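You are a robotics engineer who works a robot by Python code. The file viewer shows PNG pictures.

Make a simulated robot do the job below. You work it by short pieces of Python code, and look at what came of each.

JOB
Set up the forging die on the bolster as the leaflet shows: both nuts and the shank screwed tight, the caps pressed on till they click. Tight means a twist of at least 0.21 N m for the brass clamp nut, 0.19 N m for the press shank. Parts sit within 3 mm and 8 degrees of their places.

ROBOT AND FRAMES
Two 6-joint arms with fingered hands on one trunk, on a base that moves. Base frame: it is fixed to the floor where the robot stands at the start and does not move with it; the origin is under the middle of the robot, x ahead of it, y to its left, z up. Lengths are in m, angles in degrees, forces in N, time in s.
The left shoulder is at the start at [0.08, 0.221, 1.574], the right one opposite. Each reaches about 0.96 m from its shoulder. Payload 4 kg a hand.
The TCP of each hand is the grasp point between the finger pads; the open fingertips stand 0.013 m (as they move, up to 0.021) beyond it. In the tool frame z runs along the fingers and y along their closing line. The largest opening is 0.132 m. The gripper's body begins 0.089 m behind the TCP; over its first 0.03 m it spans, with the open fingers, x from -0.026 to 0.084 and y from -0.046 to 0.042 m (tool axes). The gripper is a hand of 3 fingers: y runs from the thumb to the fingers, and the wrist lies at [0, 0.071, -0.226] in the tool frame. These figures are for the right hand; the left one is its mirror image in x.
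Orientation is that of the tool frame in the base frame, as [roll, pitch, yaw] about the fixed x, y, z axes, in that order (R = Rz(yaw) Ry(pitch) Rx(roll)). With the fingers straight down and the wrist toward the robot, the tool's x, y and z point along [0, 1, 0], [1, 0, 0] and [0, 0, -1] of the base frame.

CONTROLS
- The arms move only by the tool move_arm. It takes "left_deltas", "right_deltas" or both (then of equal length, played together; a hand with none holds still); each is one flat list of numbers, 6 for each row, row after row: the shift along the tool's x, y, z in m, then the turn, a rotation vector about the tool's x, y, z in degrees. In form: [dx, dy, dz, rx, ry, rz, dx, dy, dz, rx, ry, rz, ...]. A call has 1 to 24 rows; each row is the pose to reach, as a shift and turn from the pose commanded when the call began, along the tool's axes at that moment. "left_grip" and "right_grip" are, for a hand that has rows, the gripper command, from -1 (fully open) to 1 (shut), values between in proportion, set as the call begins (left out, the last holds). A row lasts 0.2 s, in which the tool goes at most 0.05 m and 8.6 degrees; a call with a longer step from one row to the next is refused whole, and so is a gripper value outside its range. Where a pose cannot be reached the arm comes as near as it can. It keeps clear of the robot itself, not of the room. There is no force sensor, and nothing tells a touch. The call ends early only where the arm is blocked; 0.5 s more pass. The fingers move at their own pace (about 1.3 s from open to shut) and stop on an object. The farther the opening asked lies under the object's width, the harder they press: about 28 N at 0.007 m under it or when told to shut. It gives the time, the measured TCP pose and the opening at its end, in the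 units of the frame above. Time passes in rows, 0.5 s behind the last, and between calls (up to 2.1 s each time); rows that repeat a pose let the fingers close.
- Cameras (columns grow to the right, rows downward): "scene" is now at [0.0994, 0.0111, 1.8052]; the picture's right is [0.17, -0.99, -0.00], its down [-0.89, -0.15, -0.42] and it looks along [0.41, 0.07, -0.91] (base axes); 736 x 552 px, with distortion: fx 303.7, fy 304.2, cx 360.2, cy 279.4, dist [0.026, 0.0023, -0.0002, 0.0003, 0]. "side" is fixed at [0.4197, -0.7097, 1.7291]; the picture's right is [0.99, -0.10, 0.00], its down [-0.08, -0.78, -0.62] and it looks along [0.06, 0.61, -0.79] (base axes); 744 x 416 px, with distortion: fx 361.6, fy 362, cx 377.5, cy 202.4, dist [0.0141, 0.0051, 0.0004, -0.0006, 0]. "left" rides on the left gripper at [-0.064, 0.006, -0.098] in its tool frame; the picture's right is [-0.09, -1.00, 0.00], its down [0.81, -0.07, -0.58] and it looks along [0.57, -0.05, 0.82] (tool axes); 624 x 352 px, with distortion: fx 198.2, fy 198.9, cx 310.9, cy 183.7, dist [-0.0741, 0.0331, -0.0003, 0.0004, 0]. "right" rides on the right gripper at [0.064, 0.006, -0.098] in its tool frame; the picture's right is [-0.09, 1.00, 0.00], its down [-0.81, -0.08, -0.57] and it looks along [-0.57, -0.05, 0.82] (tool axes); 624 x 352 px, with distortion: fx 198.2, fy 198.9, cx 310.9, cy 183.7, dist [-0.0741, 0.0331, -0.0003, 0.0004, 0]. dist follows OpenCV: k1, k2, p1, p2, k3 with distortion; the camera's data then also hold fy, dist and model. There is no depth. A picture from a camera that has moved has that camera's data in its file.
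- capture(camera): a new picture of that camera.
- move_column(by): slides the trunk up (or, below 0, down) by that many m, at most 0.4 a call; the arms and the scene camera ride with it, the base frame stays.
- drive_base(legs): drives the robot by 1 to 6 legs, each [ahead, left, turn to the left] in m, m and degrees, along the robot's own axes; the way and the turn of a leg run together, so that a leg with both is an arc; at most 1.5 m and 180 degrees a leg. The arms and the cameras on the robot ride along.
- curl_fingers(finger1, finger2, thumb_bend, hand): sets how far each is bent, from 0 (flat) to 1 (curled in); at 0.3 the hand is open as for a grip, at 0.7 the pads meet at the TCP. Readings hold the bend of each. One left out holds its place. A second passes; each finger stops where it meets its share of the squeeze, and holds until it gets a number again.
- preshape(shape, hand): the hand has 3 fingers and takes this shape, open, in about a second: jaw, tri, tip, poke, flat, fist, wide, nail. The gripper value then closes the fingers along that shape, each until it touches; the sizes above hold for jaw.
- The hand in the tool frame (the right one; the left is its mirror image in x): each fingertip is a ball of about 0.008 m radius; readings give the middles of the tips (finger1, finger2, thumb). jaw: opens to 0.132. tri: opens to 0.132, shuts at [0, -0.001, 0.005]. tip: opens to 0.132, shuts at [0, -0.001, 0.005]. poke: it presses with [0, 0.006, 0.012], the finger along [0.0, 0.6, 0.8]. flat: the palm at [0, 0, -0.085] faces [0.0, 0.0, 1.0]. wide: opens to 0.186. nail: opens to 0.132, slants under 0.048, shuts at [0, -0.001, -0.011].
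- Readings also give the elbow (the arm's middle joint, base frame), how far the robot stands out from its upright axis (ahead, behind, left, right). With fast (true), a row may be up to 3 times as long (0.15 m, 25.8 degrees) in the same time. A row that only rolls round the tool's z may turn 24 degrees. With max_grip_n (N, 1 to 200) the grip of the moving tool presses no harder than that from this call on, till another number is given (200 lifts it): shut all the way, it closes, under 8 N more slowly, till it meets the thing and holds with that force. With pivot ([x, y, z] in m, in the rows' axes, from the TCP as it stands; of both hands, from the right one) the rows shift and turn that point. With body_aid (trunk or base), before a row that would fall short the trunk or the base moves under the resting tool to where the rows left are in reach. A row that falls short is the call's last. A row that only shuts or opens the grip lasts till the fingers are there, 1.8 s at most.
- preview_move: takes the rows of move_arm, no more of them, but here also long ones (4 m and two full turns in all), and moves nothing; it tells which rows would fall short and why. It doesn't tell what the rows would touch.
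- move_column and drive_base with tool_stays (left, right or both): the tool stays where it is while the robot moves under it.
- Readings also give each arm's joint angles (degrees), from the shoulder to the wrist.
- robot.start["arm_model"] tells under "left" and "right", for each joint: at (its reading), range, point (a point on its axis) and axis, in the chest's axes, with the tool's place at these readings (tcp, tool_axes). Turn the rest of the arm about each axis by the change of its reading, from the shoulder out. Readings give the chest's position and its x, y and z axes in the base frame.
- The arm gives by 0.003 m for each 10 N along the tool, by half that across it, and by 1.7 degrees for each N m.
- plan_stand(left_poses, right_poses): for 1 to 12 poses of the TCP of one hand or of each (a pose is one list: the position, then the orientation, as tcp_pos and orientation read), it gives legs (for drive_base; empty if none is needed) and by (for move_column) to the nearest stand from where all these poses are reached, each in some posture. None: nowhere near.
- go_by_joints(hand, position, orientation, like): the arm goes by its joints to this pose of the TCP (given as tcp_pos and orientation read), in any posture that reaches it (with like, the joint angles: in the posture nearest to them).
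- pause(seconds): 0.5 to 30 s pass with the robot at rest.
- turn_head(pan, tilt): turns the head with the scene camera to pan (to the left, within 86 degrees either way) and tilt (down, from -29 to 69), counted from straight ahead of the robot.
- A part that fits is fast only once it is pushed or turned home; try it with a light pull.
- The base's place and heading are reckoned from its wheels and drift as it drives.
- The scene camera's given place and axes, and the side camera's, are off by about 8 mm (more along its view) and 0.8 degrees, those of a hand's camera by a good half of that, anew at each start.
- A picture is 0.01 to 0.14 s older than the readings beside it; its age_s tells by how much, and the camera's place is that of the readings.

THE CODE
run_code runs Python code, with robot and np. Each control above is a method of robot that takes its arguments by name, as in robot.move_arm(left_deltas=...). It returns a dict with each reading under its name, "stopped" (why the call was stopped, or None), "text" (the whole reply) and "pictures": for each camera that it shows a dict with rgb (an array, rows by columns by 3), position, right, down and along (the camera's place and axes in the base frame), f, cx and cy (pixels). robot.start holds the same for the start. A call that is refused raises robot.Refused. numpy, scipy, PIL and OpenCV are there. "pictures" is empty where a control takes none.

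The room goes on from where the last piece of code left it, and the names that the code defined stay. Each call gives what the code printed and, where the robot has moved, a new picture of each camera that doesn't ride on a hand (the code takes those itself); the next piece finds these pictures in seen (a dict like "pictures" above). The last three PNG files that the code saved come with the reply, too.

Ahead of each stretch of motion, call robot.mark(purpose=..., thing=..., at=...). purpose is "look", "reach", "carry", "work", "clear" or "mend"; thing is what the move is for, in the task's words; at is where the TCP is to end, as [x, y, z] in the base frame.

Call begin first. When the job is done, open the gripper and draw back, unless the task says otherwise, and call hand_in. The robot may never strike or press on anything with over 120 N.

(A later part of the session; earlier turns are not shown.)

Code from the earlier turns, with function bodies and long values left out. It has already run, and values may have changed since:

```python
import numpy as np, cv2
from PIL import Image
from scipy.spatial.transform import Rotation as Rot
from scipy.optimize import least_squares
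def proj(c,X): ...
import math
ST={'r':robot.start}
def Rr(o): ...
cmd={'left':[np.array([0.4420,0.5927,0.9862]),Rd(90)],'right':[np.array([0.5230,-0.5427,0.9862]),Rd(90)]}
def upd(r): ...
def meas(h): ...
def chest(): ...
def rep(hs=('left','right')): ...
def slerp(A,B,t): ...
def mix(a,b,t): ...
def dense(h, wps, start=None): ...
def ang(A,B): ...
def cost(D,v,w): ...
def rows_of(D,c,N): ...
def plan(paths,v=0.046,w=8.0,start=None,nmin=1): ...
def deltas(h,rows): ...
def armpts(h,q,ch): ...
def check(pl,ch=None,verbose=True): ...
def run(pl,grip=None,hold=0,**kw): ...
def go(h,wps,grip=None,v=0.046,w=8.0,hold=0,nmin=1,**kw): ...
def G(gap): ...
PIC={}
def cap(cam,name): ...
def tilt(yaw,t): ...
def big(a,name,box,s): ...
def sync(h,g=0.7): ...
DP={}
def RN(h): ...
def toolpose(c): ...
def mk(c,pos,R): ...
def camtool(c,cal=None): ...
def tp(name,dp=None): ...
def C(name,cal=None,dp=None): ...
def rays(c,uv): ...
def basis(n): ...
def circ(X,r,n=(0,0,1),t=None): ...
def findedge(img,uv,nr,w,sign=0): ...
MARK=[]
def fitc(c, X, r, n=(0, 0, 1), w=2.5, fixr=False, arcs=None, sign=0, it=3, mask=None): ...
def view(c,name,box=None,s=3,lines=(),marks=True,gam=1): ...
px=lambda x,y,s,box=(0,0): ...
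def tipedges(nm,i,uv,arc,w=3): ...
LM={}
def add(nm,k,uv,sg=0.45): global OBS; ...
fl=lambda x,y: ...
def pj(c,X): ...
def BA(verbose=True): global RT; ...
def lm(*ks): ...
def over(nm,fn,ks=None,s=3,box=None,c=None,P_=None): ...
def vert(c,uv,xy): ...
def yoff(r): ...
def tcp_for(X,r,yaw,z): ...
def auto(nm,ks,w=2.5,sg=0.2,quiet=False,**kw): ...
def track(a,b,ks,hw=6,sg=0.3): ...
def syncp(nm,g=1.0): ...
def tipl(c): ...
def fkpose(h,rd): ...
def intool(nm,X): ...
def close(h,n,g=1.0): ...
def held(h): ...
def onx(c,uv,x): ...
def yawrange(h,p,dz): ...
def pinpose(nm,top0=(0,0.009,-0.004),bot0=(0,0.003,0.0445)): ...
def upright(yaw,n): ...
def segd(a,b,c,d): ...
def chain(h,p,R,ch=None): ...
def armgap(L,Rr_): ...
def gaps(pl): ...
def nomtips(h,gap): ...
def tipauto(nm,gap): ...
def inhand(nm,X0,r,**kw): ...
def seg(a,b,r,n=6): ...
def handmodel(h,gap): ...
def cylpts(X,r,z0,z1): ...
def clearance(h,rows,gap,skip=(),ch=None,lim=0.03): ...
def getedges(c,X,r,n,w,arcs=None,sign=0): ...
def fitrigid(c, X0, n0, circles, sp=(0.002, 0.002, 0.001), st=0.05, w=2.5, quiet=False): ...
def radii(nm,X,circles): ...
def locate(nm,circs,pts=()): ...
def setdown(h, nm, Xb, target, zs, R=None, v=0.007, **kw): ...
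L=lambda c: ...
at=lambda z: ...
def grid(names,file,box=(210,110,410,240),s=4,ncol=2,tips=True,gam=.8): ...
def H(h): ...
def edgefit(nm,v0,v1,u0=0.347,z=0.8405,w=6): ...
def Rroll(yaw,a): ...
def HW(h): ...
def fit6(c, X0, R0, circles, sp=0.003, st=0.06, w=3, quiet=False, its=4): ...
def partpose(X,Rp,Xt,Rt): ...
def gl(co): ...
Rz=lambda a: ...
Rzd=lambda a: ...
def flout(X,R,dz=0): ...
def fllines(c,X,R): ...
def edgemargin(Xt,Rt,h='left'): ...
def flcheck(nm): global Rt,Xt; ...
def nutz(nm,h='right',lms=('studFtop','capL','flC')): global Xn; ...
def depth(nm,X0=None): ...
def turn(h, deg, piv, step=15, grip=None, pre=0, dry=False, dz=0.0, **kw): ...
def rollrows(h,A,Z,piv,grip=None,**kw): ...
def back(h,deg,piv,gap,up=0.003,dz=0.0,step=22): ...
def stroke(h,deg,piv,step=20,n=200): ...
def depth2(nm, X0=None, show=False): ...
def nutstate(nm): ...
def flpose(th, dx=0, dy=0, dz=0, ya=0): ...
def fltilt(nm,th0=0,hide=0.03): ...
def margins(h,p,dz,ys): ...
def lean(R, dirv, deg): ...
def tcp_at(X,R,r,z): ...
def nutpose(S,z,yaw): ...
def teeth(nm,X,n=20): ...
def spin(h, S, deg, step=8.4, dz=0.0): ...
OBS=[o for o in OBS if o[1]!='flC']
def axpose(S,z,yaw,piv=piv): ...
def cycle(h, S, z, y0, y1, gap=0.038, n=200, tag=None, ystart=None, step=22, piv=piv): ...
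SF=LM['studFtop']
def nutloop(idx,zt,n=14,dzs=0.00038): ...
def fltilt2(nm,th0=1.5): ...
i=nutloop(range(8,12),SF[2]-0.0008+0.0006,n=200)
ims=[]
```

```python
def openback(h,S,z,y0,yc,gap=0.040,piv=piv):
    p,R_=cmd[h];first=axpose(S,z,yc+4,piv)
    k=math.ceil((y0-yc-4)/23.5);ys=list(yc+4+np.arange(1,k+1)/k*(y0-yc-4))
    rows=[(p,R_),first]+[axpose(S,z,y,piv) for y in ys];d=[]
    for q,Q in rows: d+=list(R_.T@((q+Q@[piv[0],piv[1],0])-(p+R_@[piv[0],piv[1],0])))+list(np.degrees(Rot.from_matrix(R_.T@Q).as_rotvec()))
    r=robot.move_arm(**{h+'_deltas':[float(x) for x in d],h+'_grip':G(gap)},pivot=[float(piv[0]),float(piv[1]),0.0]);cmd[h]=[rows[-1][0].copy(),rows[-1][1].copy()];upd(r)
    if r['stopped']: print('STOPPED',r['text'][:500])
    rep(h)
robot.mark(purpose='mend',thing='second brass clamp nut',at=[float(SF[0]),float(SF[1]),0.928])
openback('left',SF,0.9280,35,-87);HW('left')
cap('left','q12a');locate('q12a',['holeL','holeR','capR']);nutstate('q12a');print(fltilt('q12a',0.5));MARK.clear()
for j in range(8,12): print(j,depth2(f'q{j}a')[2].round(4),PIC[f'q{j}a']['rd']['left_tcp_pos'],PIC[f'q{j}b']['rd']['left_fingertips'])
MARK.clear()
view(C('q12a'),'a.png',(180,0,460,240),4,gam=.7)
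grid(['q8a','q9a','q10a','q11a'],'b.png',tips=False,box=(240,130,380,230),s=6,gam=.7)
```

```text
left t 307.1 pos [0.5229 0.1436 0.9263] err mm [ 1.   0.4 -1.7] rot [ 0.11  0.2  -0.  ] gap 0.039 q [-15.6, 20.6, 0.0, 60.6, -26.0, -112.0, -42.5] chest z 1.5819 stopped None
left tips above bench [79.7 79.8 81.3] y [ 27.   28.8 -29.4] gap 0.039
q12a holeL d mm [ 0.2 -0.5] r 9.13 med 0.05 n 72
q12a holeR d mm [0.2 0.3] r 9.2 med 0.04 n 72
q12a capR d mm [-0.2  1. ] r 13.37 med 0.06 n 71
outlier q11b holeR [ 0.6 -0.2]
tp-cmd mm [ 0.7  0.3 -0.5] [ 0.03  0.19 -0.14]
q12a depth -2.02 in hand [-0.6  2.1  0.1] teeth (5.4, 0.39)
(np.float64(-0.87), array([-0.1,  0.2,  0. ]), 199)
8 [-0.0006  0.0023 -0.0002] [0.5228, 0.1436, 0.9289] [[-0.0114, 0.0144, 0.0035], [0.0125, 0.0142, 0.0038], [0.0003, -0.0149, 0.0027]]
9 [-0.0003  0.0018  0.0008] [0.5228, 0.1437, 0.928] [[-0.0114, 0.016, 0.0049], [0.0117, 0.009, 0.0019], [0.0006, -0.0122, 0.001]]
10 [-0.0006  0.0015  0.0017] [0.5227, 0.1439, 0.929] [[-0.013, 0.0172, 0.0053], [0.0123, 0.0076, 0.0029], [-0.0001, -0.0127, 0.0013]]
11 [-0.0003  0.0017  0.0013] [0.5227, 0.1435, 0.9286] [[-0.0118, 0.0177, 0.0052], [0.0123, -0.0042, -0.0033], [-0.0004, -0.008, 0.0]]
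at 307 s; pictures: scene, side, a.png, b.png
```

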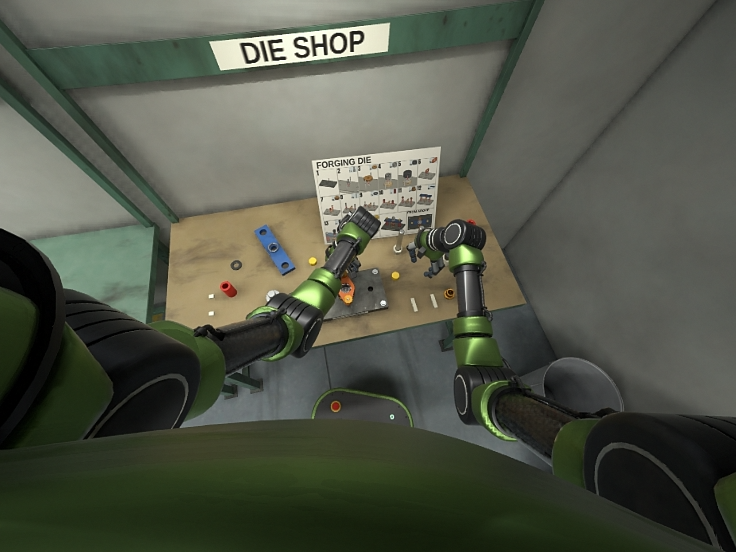

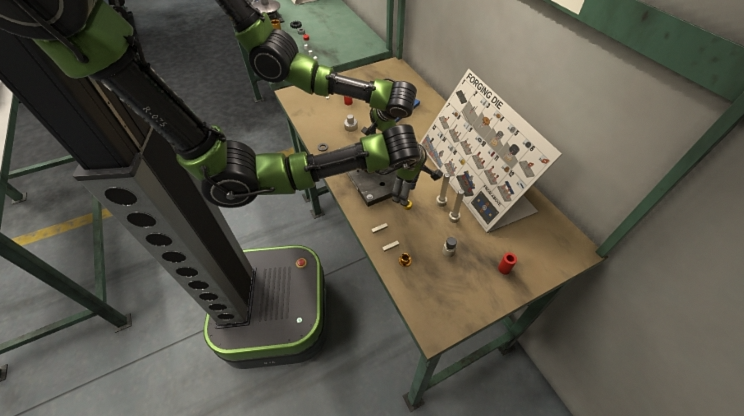

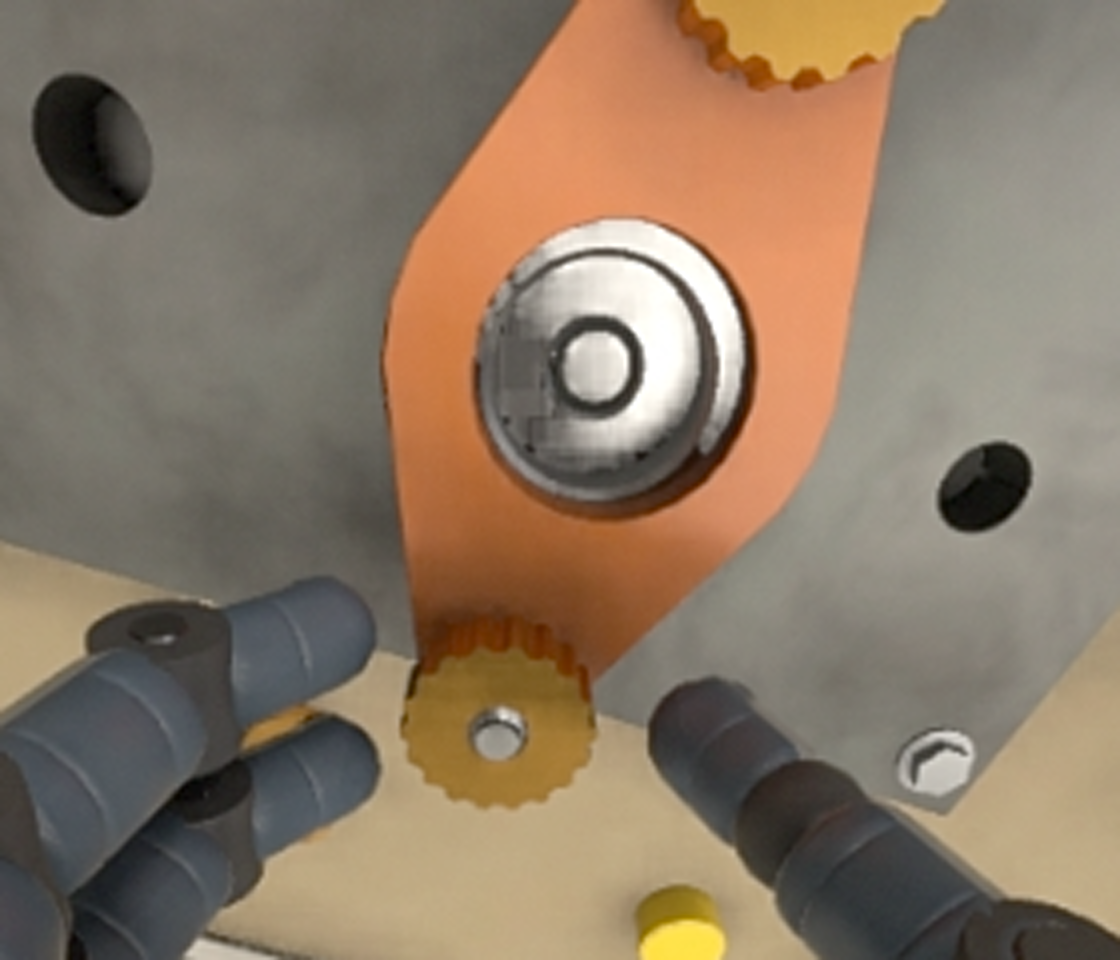

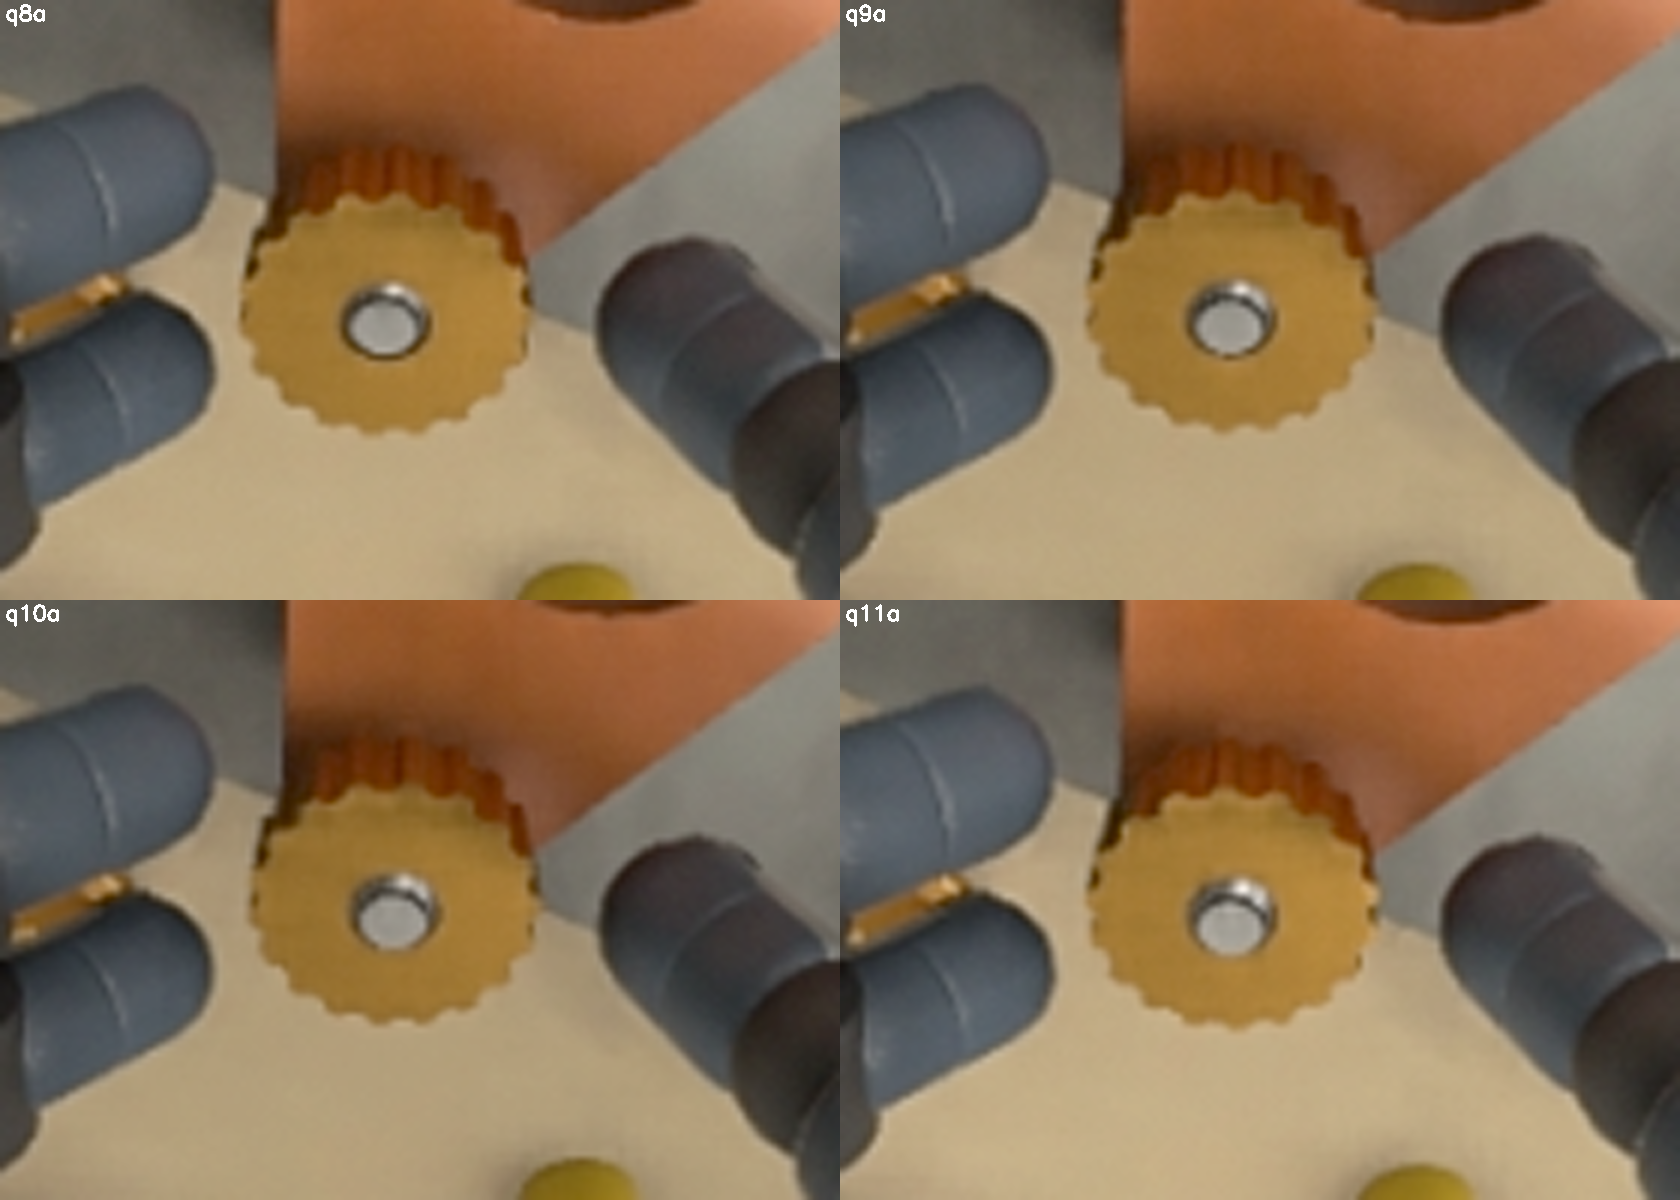

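```python
syncp('q12a')
def axp(S,z,yaw,roll=-3,pv=(0,0.0022,0.0045)):
    R_=Rroll(yaw,roll);p=np.r_[S[:2],0]-R_@np.array(pv);p[2]=z;return (p,R_)
robot.mark(purpose='work',thing='second brass clamp nut',at=[float(x) for x in axp(SF,0.926,-10)[0]])
run({'left':[axp(SF,0.926,35)]});rep('left')
run({'left':[axp(SF,0.926,35)]*3},{'left':1.0},max_grip_n=200);rep('left');print(ST['r']['left_fingertips']);cap('left','q12b');nutstate('q12b')
run({'left':[axp(SF,0.926,y) for y in(32,26,19,12,5,-2,-7,-10)]});rep('left');print(ST['r']['left_fingertips']);cap('left','q12c');nutstate('q12c')
grid(['q12b','q12c'],'b.png',tips=False,box=(250,130,360,230),s=8,gam=.7)
```

```text
left t 307.8 pos [0.522  0.1433 0.9265] err mm [ 0.2 -0.   0.5] rot [-0.3  -0.09  0.1 ] gap 0.039 q [-14.8, 18.4, 0.0, 64.2, -24.3, -110.6, -42.9] chest z 1.5824 stopped None
left t 309.5 pos [0.5213 0.1428 0.9259] err mm [-0.5 -0.5 -0.1] rot [-0.22 -0.03  0.1 ] gap 0.0191 q [-14.7, 18.3, 0.0, 64.3, -24.3, -110.5, -43.1] chest z 1.5824 stopped None
[[-0.012, 0.0133, 0.0045], [0.0119, 0.0147, 0.0046], [0.0002, -0.013, 0.0011]]
q12b depth -1.85 in hand [ 0.3  3.4 -0.8] teeth (-2.6, 0.53)
left t 311.7 pos [0.5268 0.1457 0.9278] err mm [3.2 2.  1.8] rot [ 0.1  -0.02  0.3 ] gap 0.0163 q [-17.2, 12.0, 0.0, 73.3, -36.9, -90.5, -81.1] chest z 1.5826 stopped None
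[[-0.0119, 0.0153, 0.0052], [0.0127, 0.0074, 0.0026], [-0.0002, -0.0103, 0.0005]]
q12c depth -3.71 in hand [-3.6  6.9  3.6] teeth (-4.8, 0.66)
at 312 s; pictures: scene, side, b.png
```

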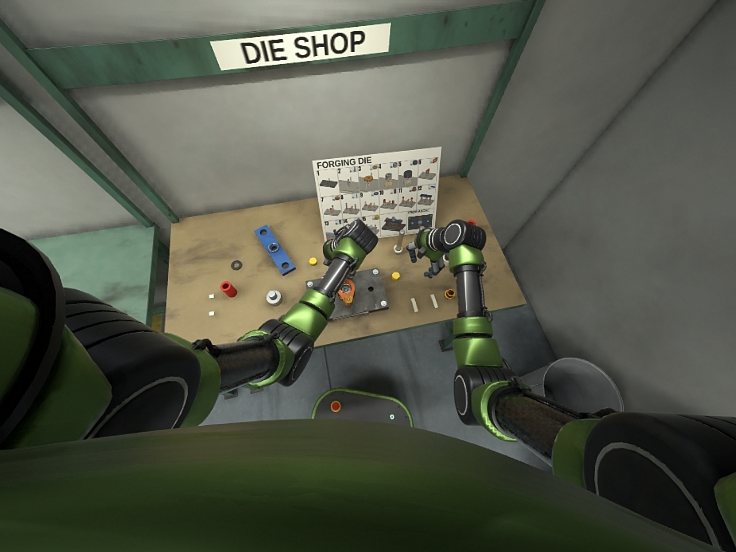

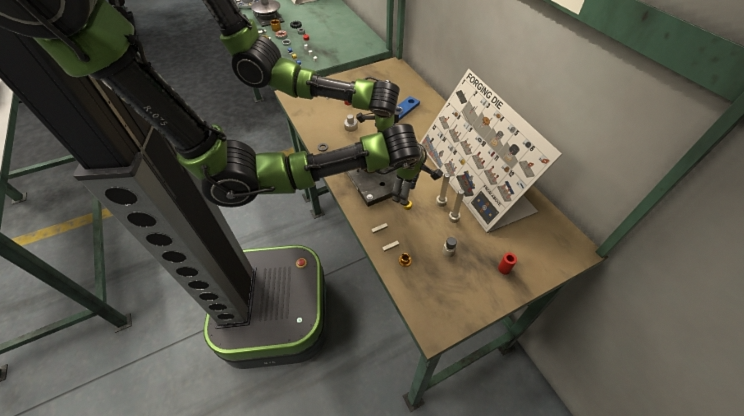

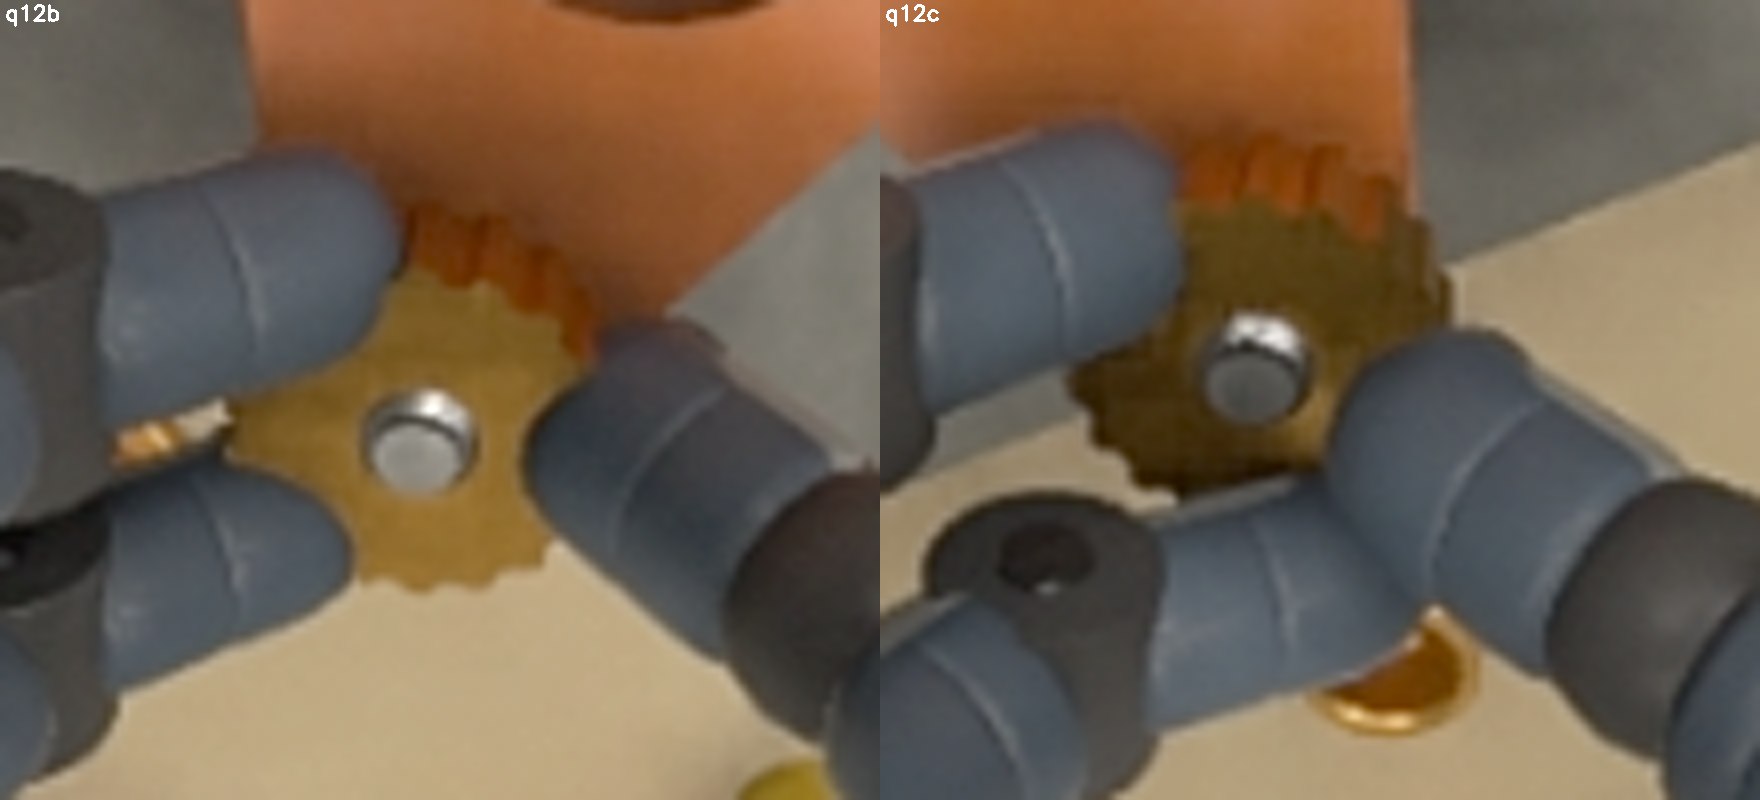

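```python
robot.mark(purpose='mend',thing='second brass clamp nut',at=[float(x) for x in axp(SF,0.926,-10)[0]])
run({'left':[axp(SF,0.926,-10)]},{'left':G(0.036)},max_grip_n=14);rep('left');print(ST['r']['left_fingertips'])
cap('left','q13a');locate('q13a',['holeL','holeR']);nutstate('q13a')
grid(['q12a','q13a'],'b.png',tips=False,box=(250,130,360,230),s=8,gam=.7)
for nm in['q4b','q5b','q6b','q7b','q8b','n10','n12','n14','n16','n18','n20','n21']:
    rd=PIC[nm]['rd'];h=PIC[nm]['cam'];t=np.array(rd[h+'_fingertips']);print(nm,(t[:,1]*1e3).round(1),(t[:,2]*1e3).round(1),rd[h+'_finger_gap'],rd[h+'_bend'])
```

```text
left t 313.7 pos [0.5242 0.1428 0.9262] err mm [ 0.6 -0.9  0.2] rot [-0.1   0.02  0.2 ] gap 0.0367 q [-17.3, 11.9, 0.0, 73.3, -36.6, -90.5, -81.0] chest z 1.5826 stopped None
[[-0.0125, 0.0266, 0.0056], [0.012, 0.0292, 0.0062], [-0.0005, -0.0275, 0.0048]]
q13a holeL d mm [ 0.2 -0.2] r 9.23 med 0.05 n 69
q13a holeR d mm [ 0.2 -0.2] r 9.17 med 0.04 n 72
outlier q11b holeR [ 0.6 -0.2]
tp-cmd mm [ 0.3 -0.6  0.4] [-0.09 -0.04  0.21]
q13a depth -1.93 in hand [-0.4  2.1 -1. ] teeth (-2.9, 0.22)
q4b [ 18.2  17.1 -16.4] [5.2 5.1 3.2] 0.0198 [0.64, 0.65, 0.64]
q5b [ 18.1  16.4 -17.3] [4.6 5.8 2.1] 0.0191 [0.64, 0.65, 0.64]
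q6b [ 17.6  17.4 -16.7] [4.6 4.7 2.7] 0.0194 [0.64, 0.64, 0.65]
q7b [ 17.4  16.3 -17.3] [4.5 4.7 2.3] 0.0189 [0.64, 0.65, 0.64]
q8b [ 14.4  14.2 -14.9] [3.5 3.8 2.7] 0.0201 [0.66, 0.67, 0.64]
n10 [ 16.2  17.8 -15.9] [4.7 4.2 2.8] 0.02 [0.65, 0.65, 0.64]
n12 [ 16.7  17.6 -16.2] [5.5 5.4 3.5] 0.0186 [0.65, 0.65, 0.65]
n14 [ 15.7  15.7 -16.9] [4.9 5.  2.9] 0.0198 [0.65, 0.65, 0.64]
n16 [ 15.5  15.6 -16.9] [5.2 3.6 3.2] 0.0204 [0.65, 0.65, 0.64]
n18 [ 15.9  17.4 -16.1] [4.3 4.3 2.1] 0.0217 [0.65, 0.65, 0.64]
n20 [ 15.9  17.4 -16.7] [4.3 4.3 2.8] 0.0219 [0.66, 0.65, 0.64]
n21 [ 15.9  16.7 -16.7] [4.3 3.8 2.8] 0.022 [0.66, 0.66, 0.64]
at 314 s; pictures: scene, side, b.png
```

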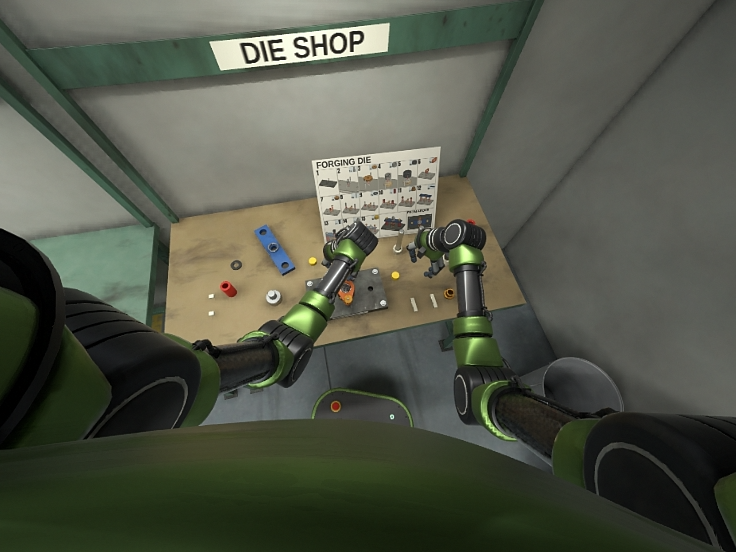

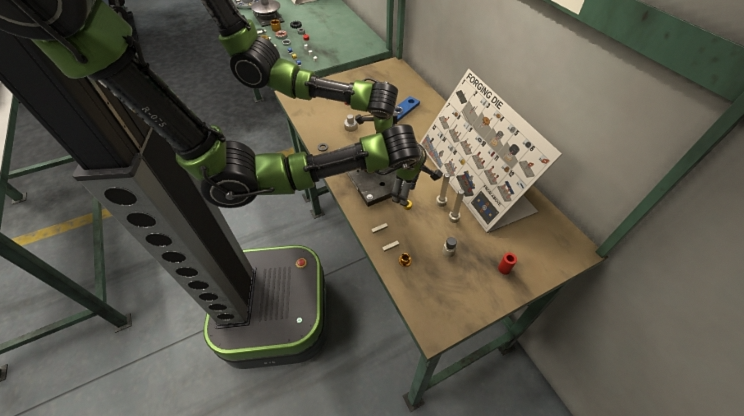

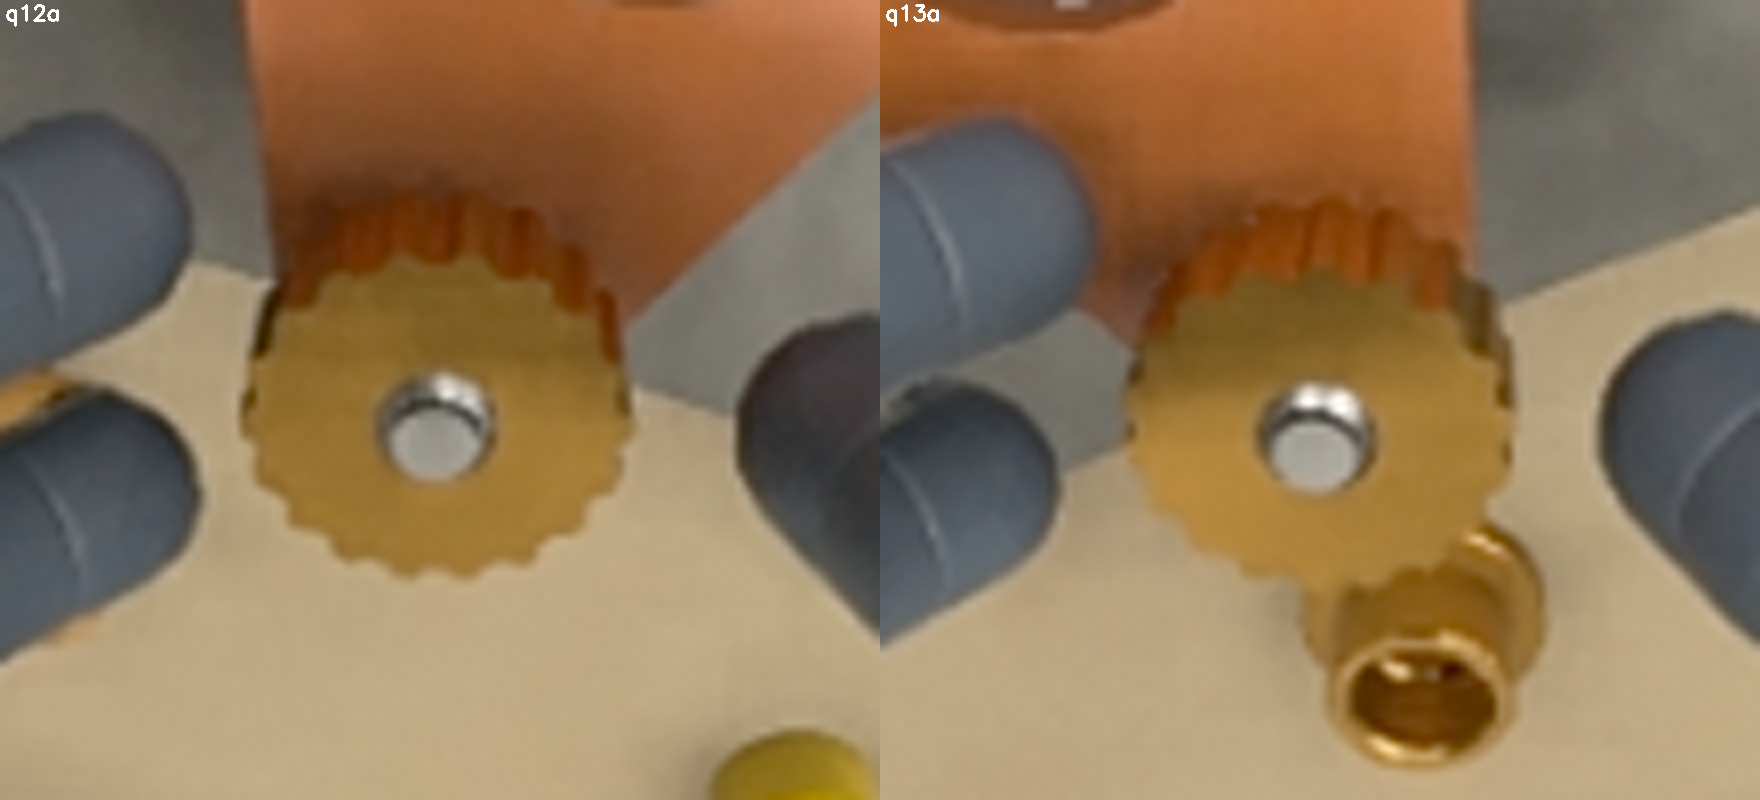

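```python
def relpose(n1,n2,mask=None):
    # small motion of the hand between two pictures, from matched points on the bench and bolster
    c1,c2=C(n1),C(n2);g=[cv2.cvtColor(PIC[n]['rgb'],cv2.COLOR_RGB2GRAY) for n in(n1,n2)]
    P=cv2.goodFeaturesToTrack(g[0],300,0.01,6);Q,st,er=cv2.calcOpticalFlowPyrLK(g[0],g[1],P,None,winSize=(15,15),maxLevel=2)
    P,Q=P[st[:,0]==1,0],Q[st[:,0]==1,0];keep=~((np.abs(P[:,0]-312)<60+(P[:,1]-130)*0.55)&(P[:,1]>130));P,Q=P[keep],Q[keep]
    d=rays(c1,P);o=np.array(c1['position']);ok=d[:,2]<-0.15;P,Q,d=P[ok],Q[ok],d[ok];X=o+d*((0.855-o[2])/d[:,2])[:,None];p=tp(n1)[0]
    f=lambda x:(pj(c1,p+(X-p-x[:3])@Rot.from_rotvec(x[3:]).as_matrix())-Q).ravel()
    s=least_squares(lambda x:np.r_[f(x),x[:3]/.02,x[3:]/.1],np.zeros(6),loss='cauchy',f_scale=.15,x_scale=[1e-3]*3+[1e-2]*3)
    return (s.x[:3]*1e3).round(2),np.degrees(s.x[3:]).round(2),len(P),round(float(np.median(np.abs(f(s.x)))),2)
syncp('q13a',0.7)
robot.mark(purpose='work',thing='second brass clamp nut',at=[float(x) for x in axp(SF,0.926,-22)[0]])
run({'left':[axp(SF,0.926,-10)]*2},{'left':1.0},max_grip_n=18);rep('left');print(ST['r']['left_fingertips']);cap('left','q13b');nutstate('q13b')
run({'left':[axp(SF,0.926,y) for y in(-13,-16,-19,-22)]});rep('left');print(ST['r']['left_fingertips']);cap('left','q13c');nutstate('q13c')
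grid(['q13b','q13c'],'b.png',tips=False,box=(250,130,360,230),s=8,gam=.7)
```

```text
left t 314.9 pos [0.5244 0.1441 0.9265] err mm [0.8 0.4 0.5] rot [-0.12 -0.08  0.3 ] gap 0.0151 q [-17.3, 11.9, 0.0, 73.4, -36.6, -90.6, -81.0] chest z 1.5827 stopped None
[[-0.0123, 0.0148, 0.0051], [0.0121, 0.0162, 0.005], [0.0001, -0.0184, 0.0034]]
q13b depth -1.85 in hand [ 0.   2.6 -0.2] teeth (-0.5, 0.32)
left t 316.4 pos [0.5241 0.145  0.9258] err mm [ 0.   1.4 -0.2] rot [-0.09  0.04  0.4 ] gap 0.0141 q [-17.3, 10.0, 0.0, 75.8, -37.1, -84.0, -90.9] chest z 1.5831 stopped None
[[-0.0123, 0.0148, 0.0051], [0.0132, 0.013, 0.004], [0.0001, -0.0128, 0.002]]
q13c depth -1.81 in hand [-0.7  3.6 -1.5] teeth (-8.7, 0.36)
at 316 s; pictures: scene, side, b.png
```

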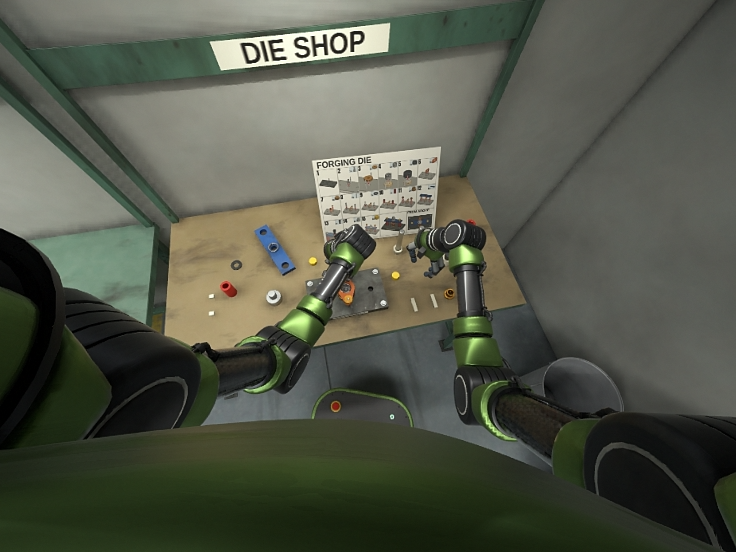

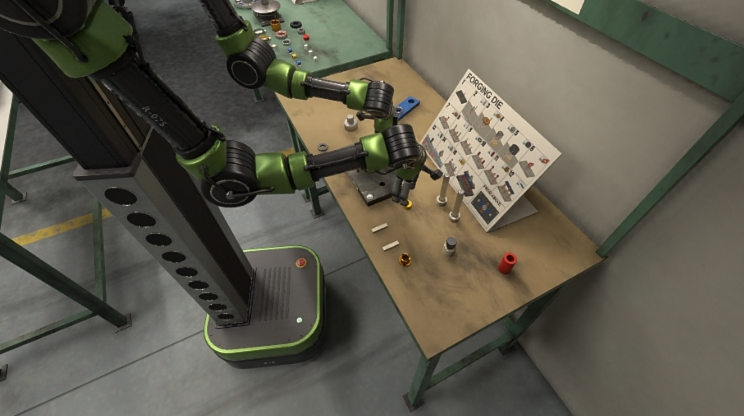

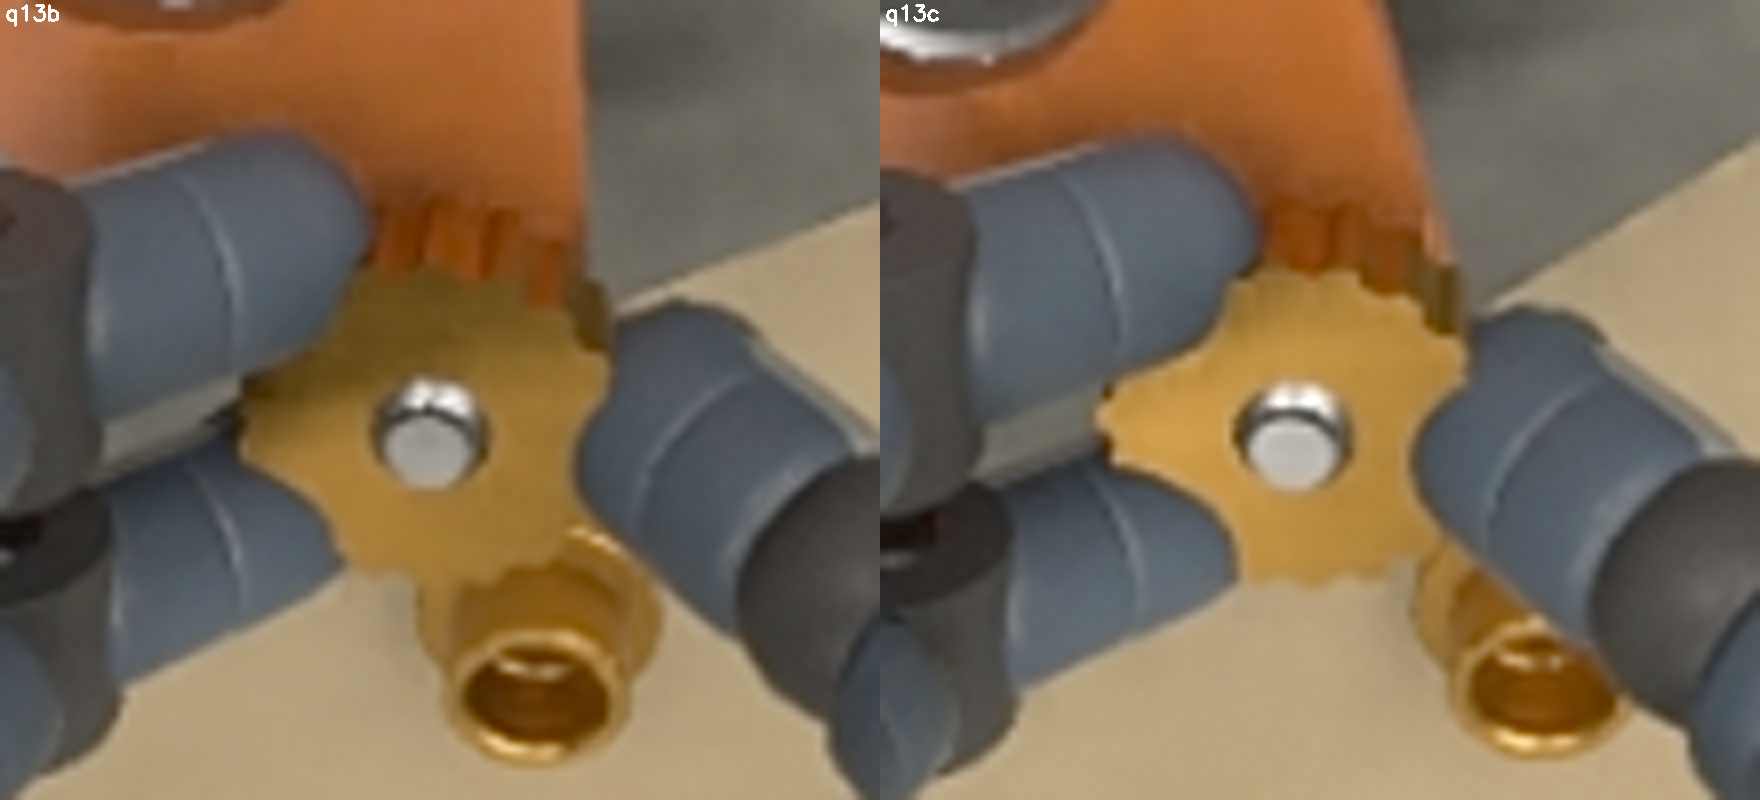

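```python
run({'left':[axp(SF,0.926,-22)]},{'left':G(0.038)});rep('left');cap('left','q13d');nutstate('q13d')
print('open->gripped',relpose('q13a','q13b'))
print('twisting->released',relpose('q13c','q13d'))
print('earlier slipped->released',relpose('q12c','q13a'))
for nm in('q13b','q13c','q13d'): auto(nm,['holeL','holeR'],quiet=True)
BA(False);MARK.clear()
for nm in('q13a','q13b','q13c','q13d'): print(nm,((tp(nm)[0]-PIC[nm]['cmd'][0])*1e3).round(1),np.degrees(Rot.from_matrix(tp(nm)[1]@PIC[nm]['cmd'][1].T).as_rotvec()).round(2))
view(PIC['q13d'],'a.png',s=2,gam=.8)
```

```text
left t 317.5 pos [0.5236 0.1434 0.9257] err mm [-0.5 -0.2 -0.3] rot [-0.06  0.13  0.1 ] gap 0.0387 q [-17.3, 9.8, 0.0, 75.9, -37.0, -83.9, -91.2] chest z 1.583 stopped None
q13d depth -2.16 in hand [ 1.   2.7 -1.2] teeth (8.1, 0.41)
open->gripped (array([-0.26,  0.67,  0.66]), array([ 0.06, -0.06,  0.01]), 135, 0.32)
twisting->released (array([-1.35, -0.65, -0.75]), array([-0.03,  0.16, -0.4 ]), 133, 0.52)
earlier slipped->released (array([-4.16, -4.71, -3.09]), array([-0.42, -0.03,  0.27]), 135, 1.17)
outlier q11b holeR [ 0.6 -0.2]
q13a [ 0.4 -0.6  0.4] [-0.09 -0.04  0.2 ]
q13b [0.1 0.  1.2] [-0.06 -0.08  0.25]
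q13c [0.4 1.  0.5] [-0.13  0.03  0.44]
q13d [-0.9  0.2 -0. ] [-0.05  0.13  0.05]
at 318 s; pictures: scene, side, a.png
```

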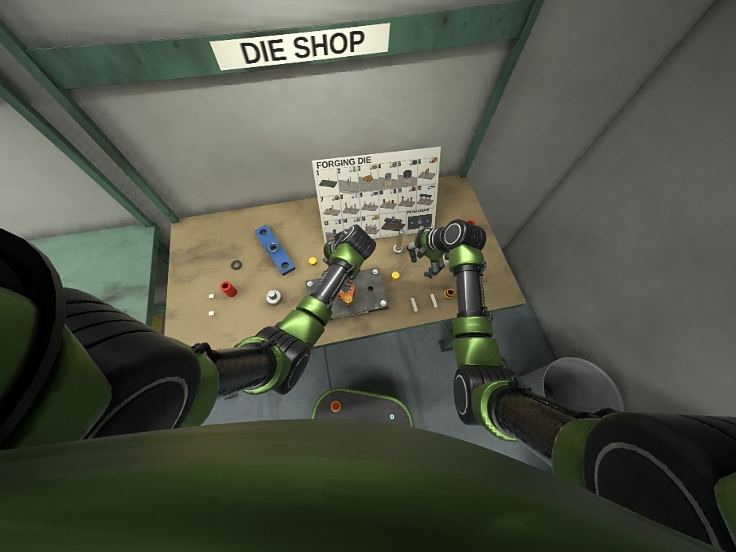

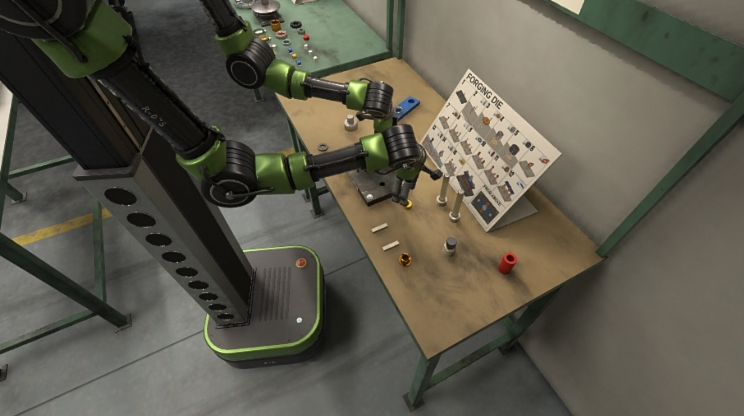

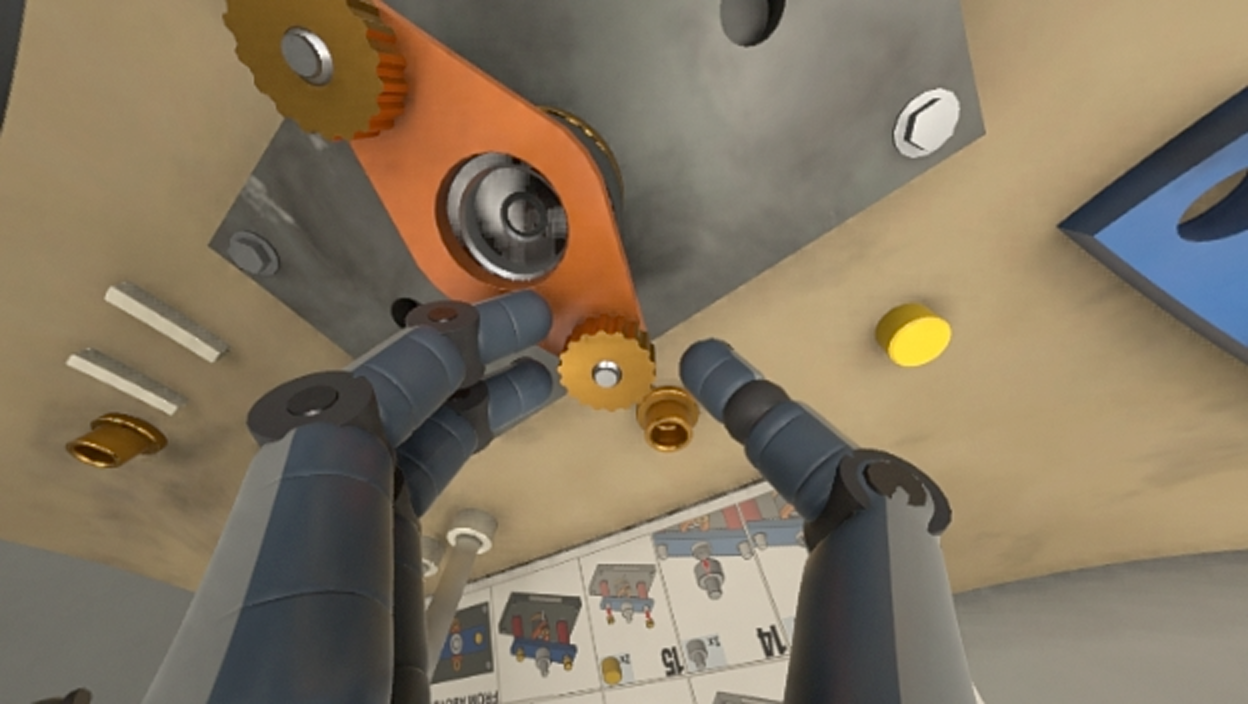

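```python
SN=LM['studNtop'];STUD=SN;syncp('q13d',0.7)
p0,R0=cmd['left'];pe,Re=axp(SN,0.9265,5,roll=0)
WP=[(p0+[0,0,0.022],R0,0.012,0.7),(pe+[0,0,0.022],Re,0.01,1),(pe,Re,0,0.5)]
pl=plan({'left':WP},v=0.028);assert check(pl);print(gaps(pl))
robot.mark(purpose='reach',thing='first brass clamp nut',at=[float(x) for x in pe])
run(pl);rep('left');cap('left','s0');view(C('s0'),'a.png',s=2,gam=.8,lines=[proj(C('s0'),circ(SN,.003))])
locate('s0',['holeL','holeR']);nutstate('s0')
```

```text
left 7 rows; margins [30, 25, 18, 12, 6, 8, 9] max jump 8 end q [ -26.    4.    0.   82.  -35. -106.  -63.] elbow z min 1.212
0.184
left t 319.5 pos [0.437  0.1105 0.9252] err mm [-0.3  0.2 -1.3] rot [ 0.13 -0.29 -0.2 ] gap 0.0385 q [-26.6, 3.9, 0.0, 82.7, -35.1, -106.5, -62.6] chest z 1.582 stopped None
s0 holeL d mm [-0.7 -0.2] r 9.1 med 0.05 n 72
s0 holeR d mm [1.3 1.7] r 9.22 med 0.38 n 42
outlier q11b holeR [ 0.6 -0.1]
outlier s0 holeR [-0.3 -0.8]
tp-cmd mm [-0.6 -0.8  0.3] [ 0.18 -0.29 -0.4 ]
s0 depth -1.24 in hand [-0.1  2.7 -1.6] teeth (-6.8, 0.52)
at 319 s; pictures: scene, side, a.png
```

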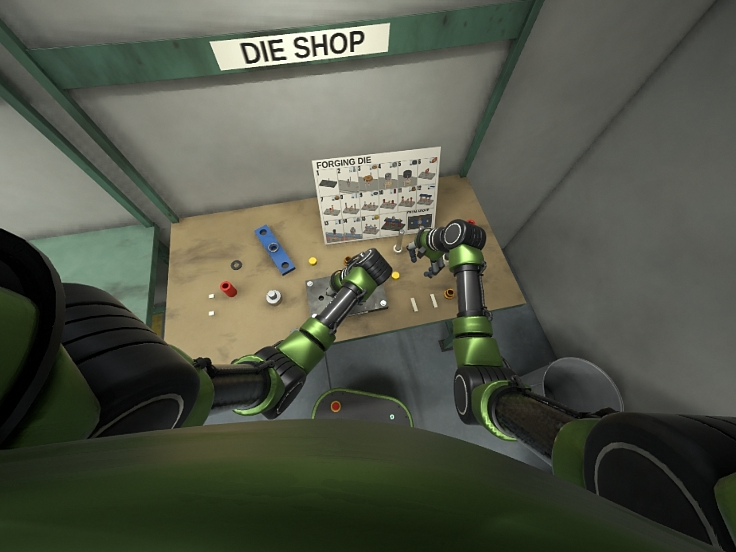

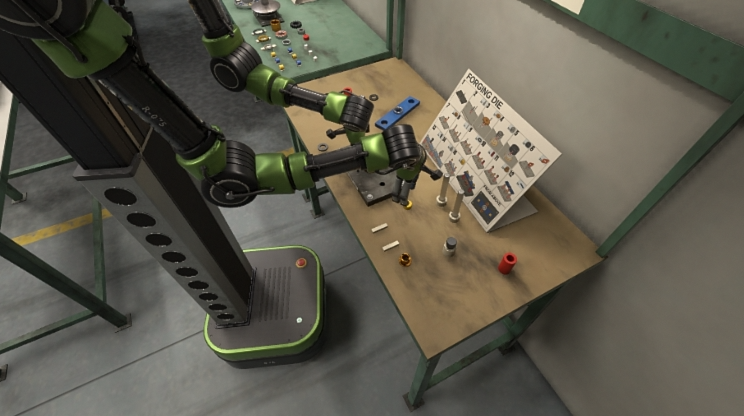

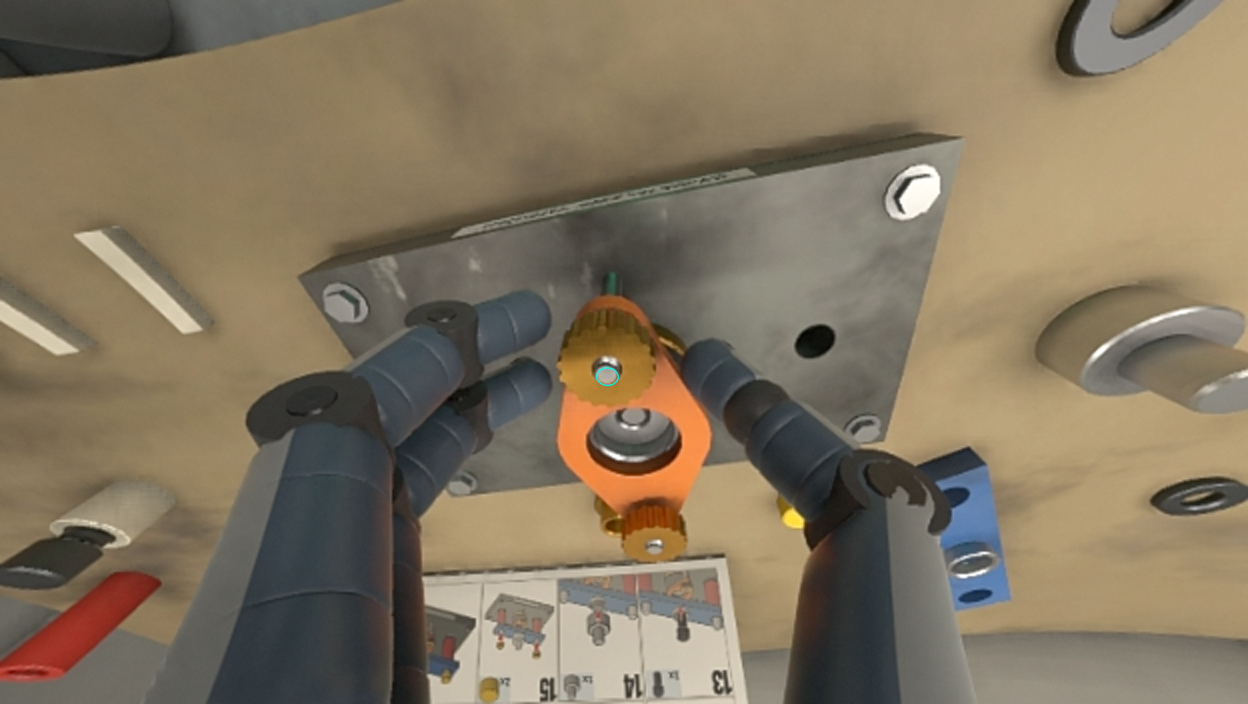

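```python
OBS=[o for o in OBS if not(o[1]=='holeR' and o[0] in('s0','q11b'))];DP.pop('s0',None)
robot.mark(purpose='work',thing='first brass clamp nut',at=[float(x) for x in axp(SN,0.9265,-22,0)[0]])
run({'left':[axp(SN,0.9265,5,0)]*2},{'left':1.0},max_grip_n=20);rep('left');print(ST['r']['left_fingertips']);cap('left','s1');nutstate('s1')
run({'left':[axp(SN,0.9265,y,0) for y in(2,-3,-8,-13,-18,-22)]});rep('left');print(ST['r']['left_fingertips']);cap('left','s2');nutstate('s2')
grid(['s0','s1','s2'],'b.png',tips=False,box=(250,130,360,230),s=6,gam=.6,ncol=3)
```

```text
left t 321.1 pos [0.4384 0.1106 0.9255] err mm [ 1.1  0.3 -1. ] rot [ 0.13 -0.29 -0.2 ] gap 0.0201 q [-26.6, 4.0, 0.0, 82.5, -35.0, -106.4, -62.5] chest z 1.5822 stopped None
[[-0.012, 0.0191, 0.0045], [0.0121, 0.0175, 0.0043], [0.0006, -0.0169, 0.0039]]
s1 depth -0.92 in hand [-0.4  2.9 -3. ] teeth (-4.6, 0.51)
left t 322.9 pos [0.4411 0.1102 0.9264] err mm [ 2.8  0.  -0.1] rot [0.04 0.09 0.2 ] gap 0.0178 q [-28.0, -0.3, 0.0, 87.6, -39.8, -91.9, -83.5] chest z 1.5826 stopped None
[[-0.0119, 0.0154, 0.0038], [0.0122, 0.0124, 0.003], [0.0007, -0.0135, 0.0022]]
s2 depth -2.44 in hand [-1.5  3.6 -0.4] teeth (-7.0, 0.43)
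at 323 s; pictures: scene, side, b.png
```

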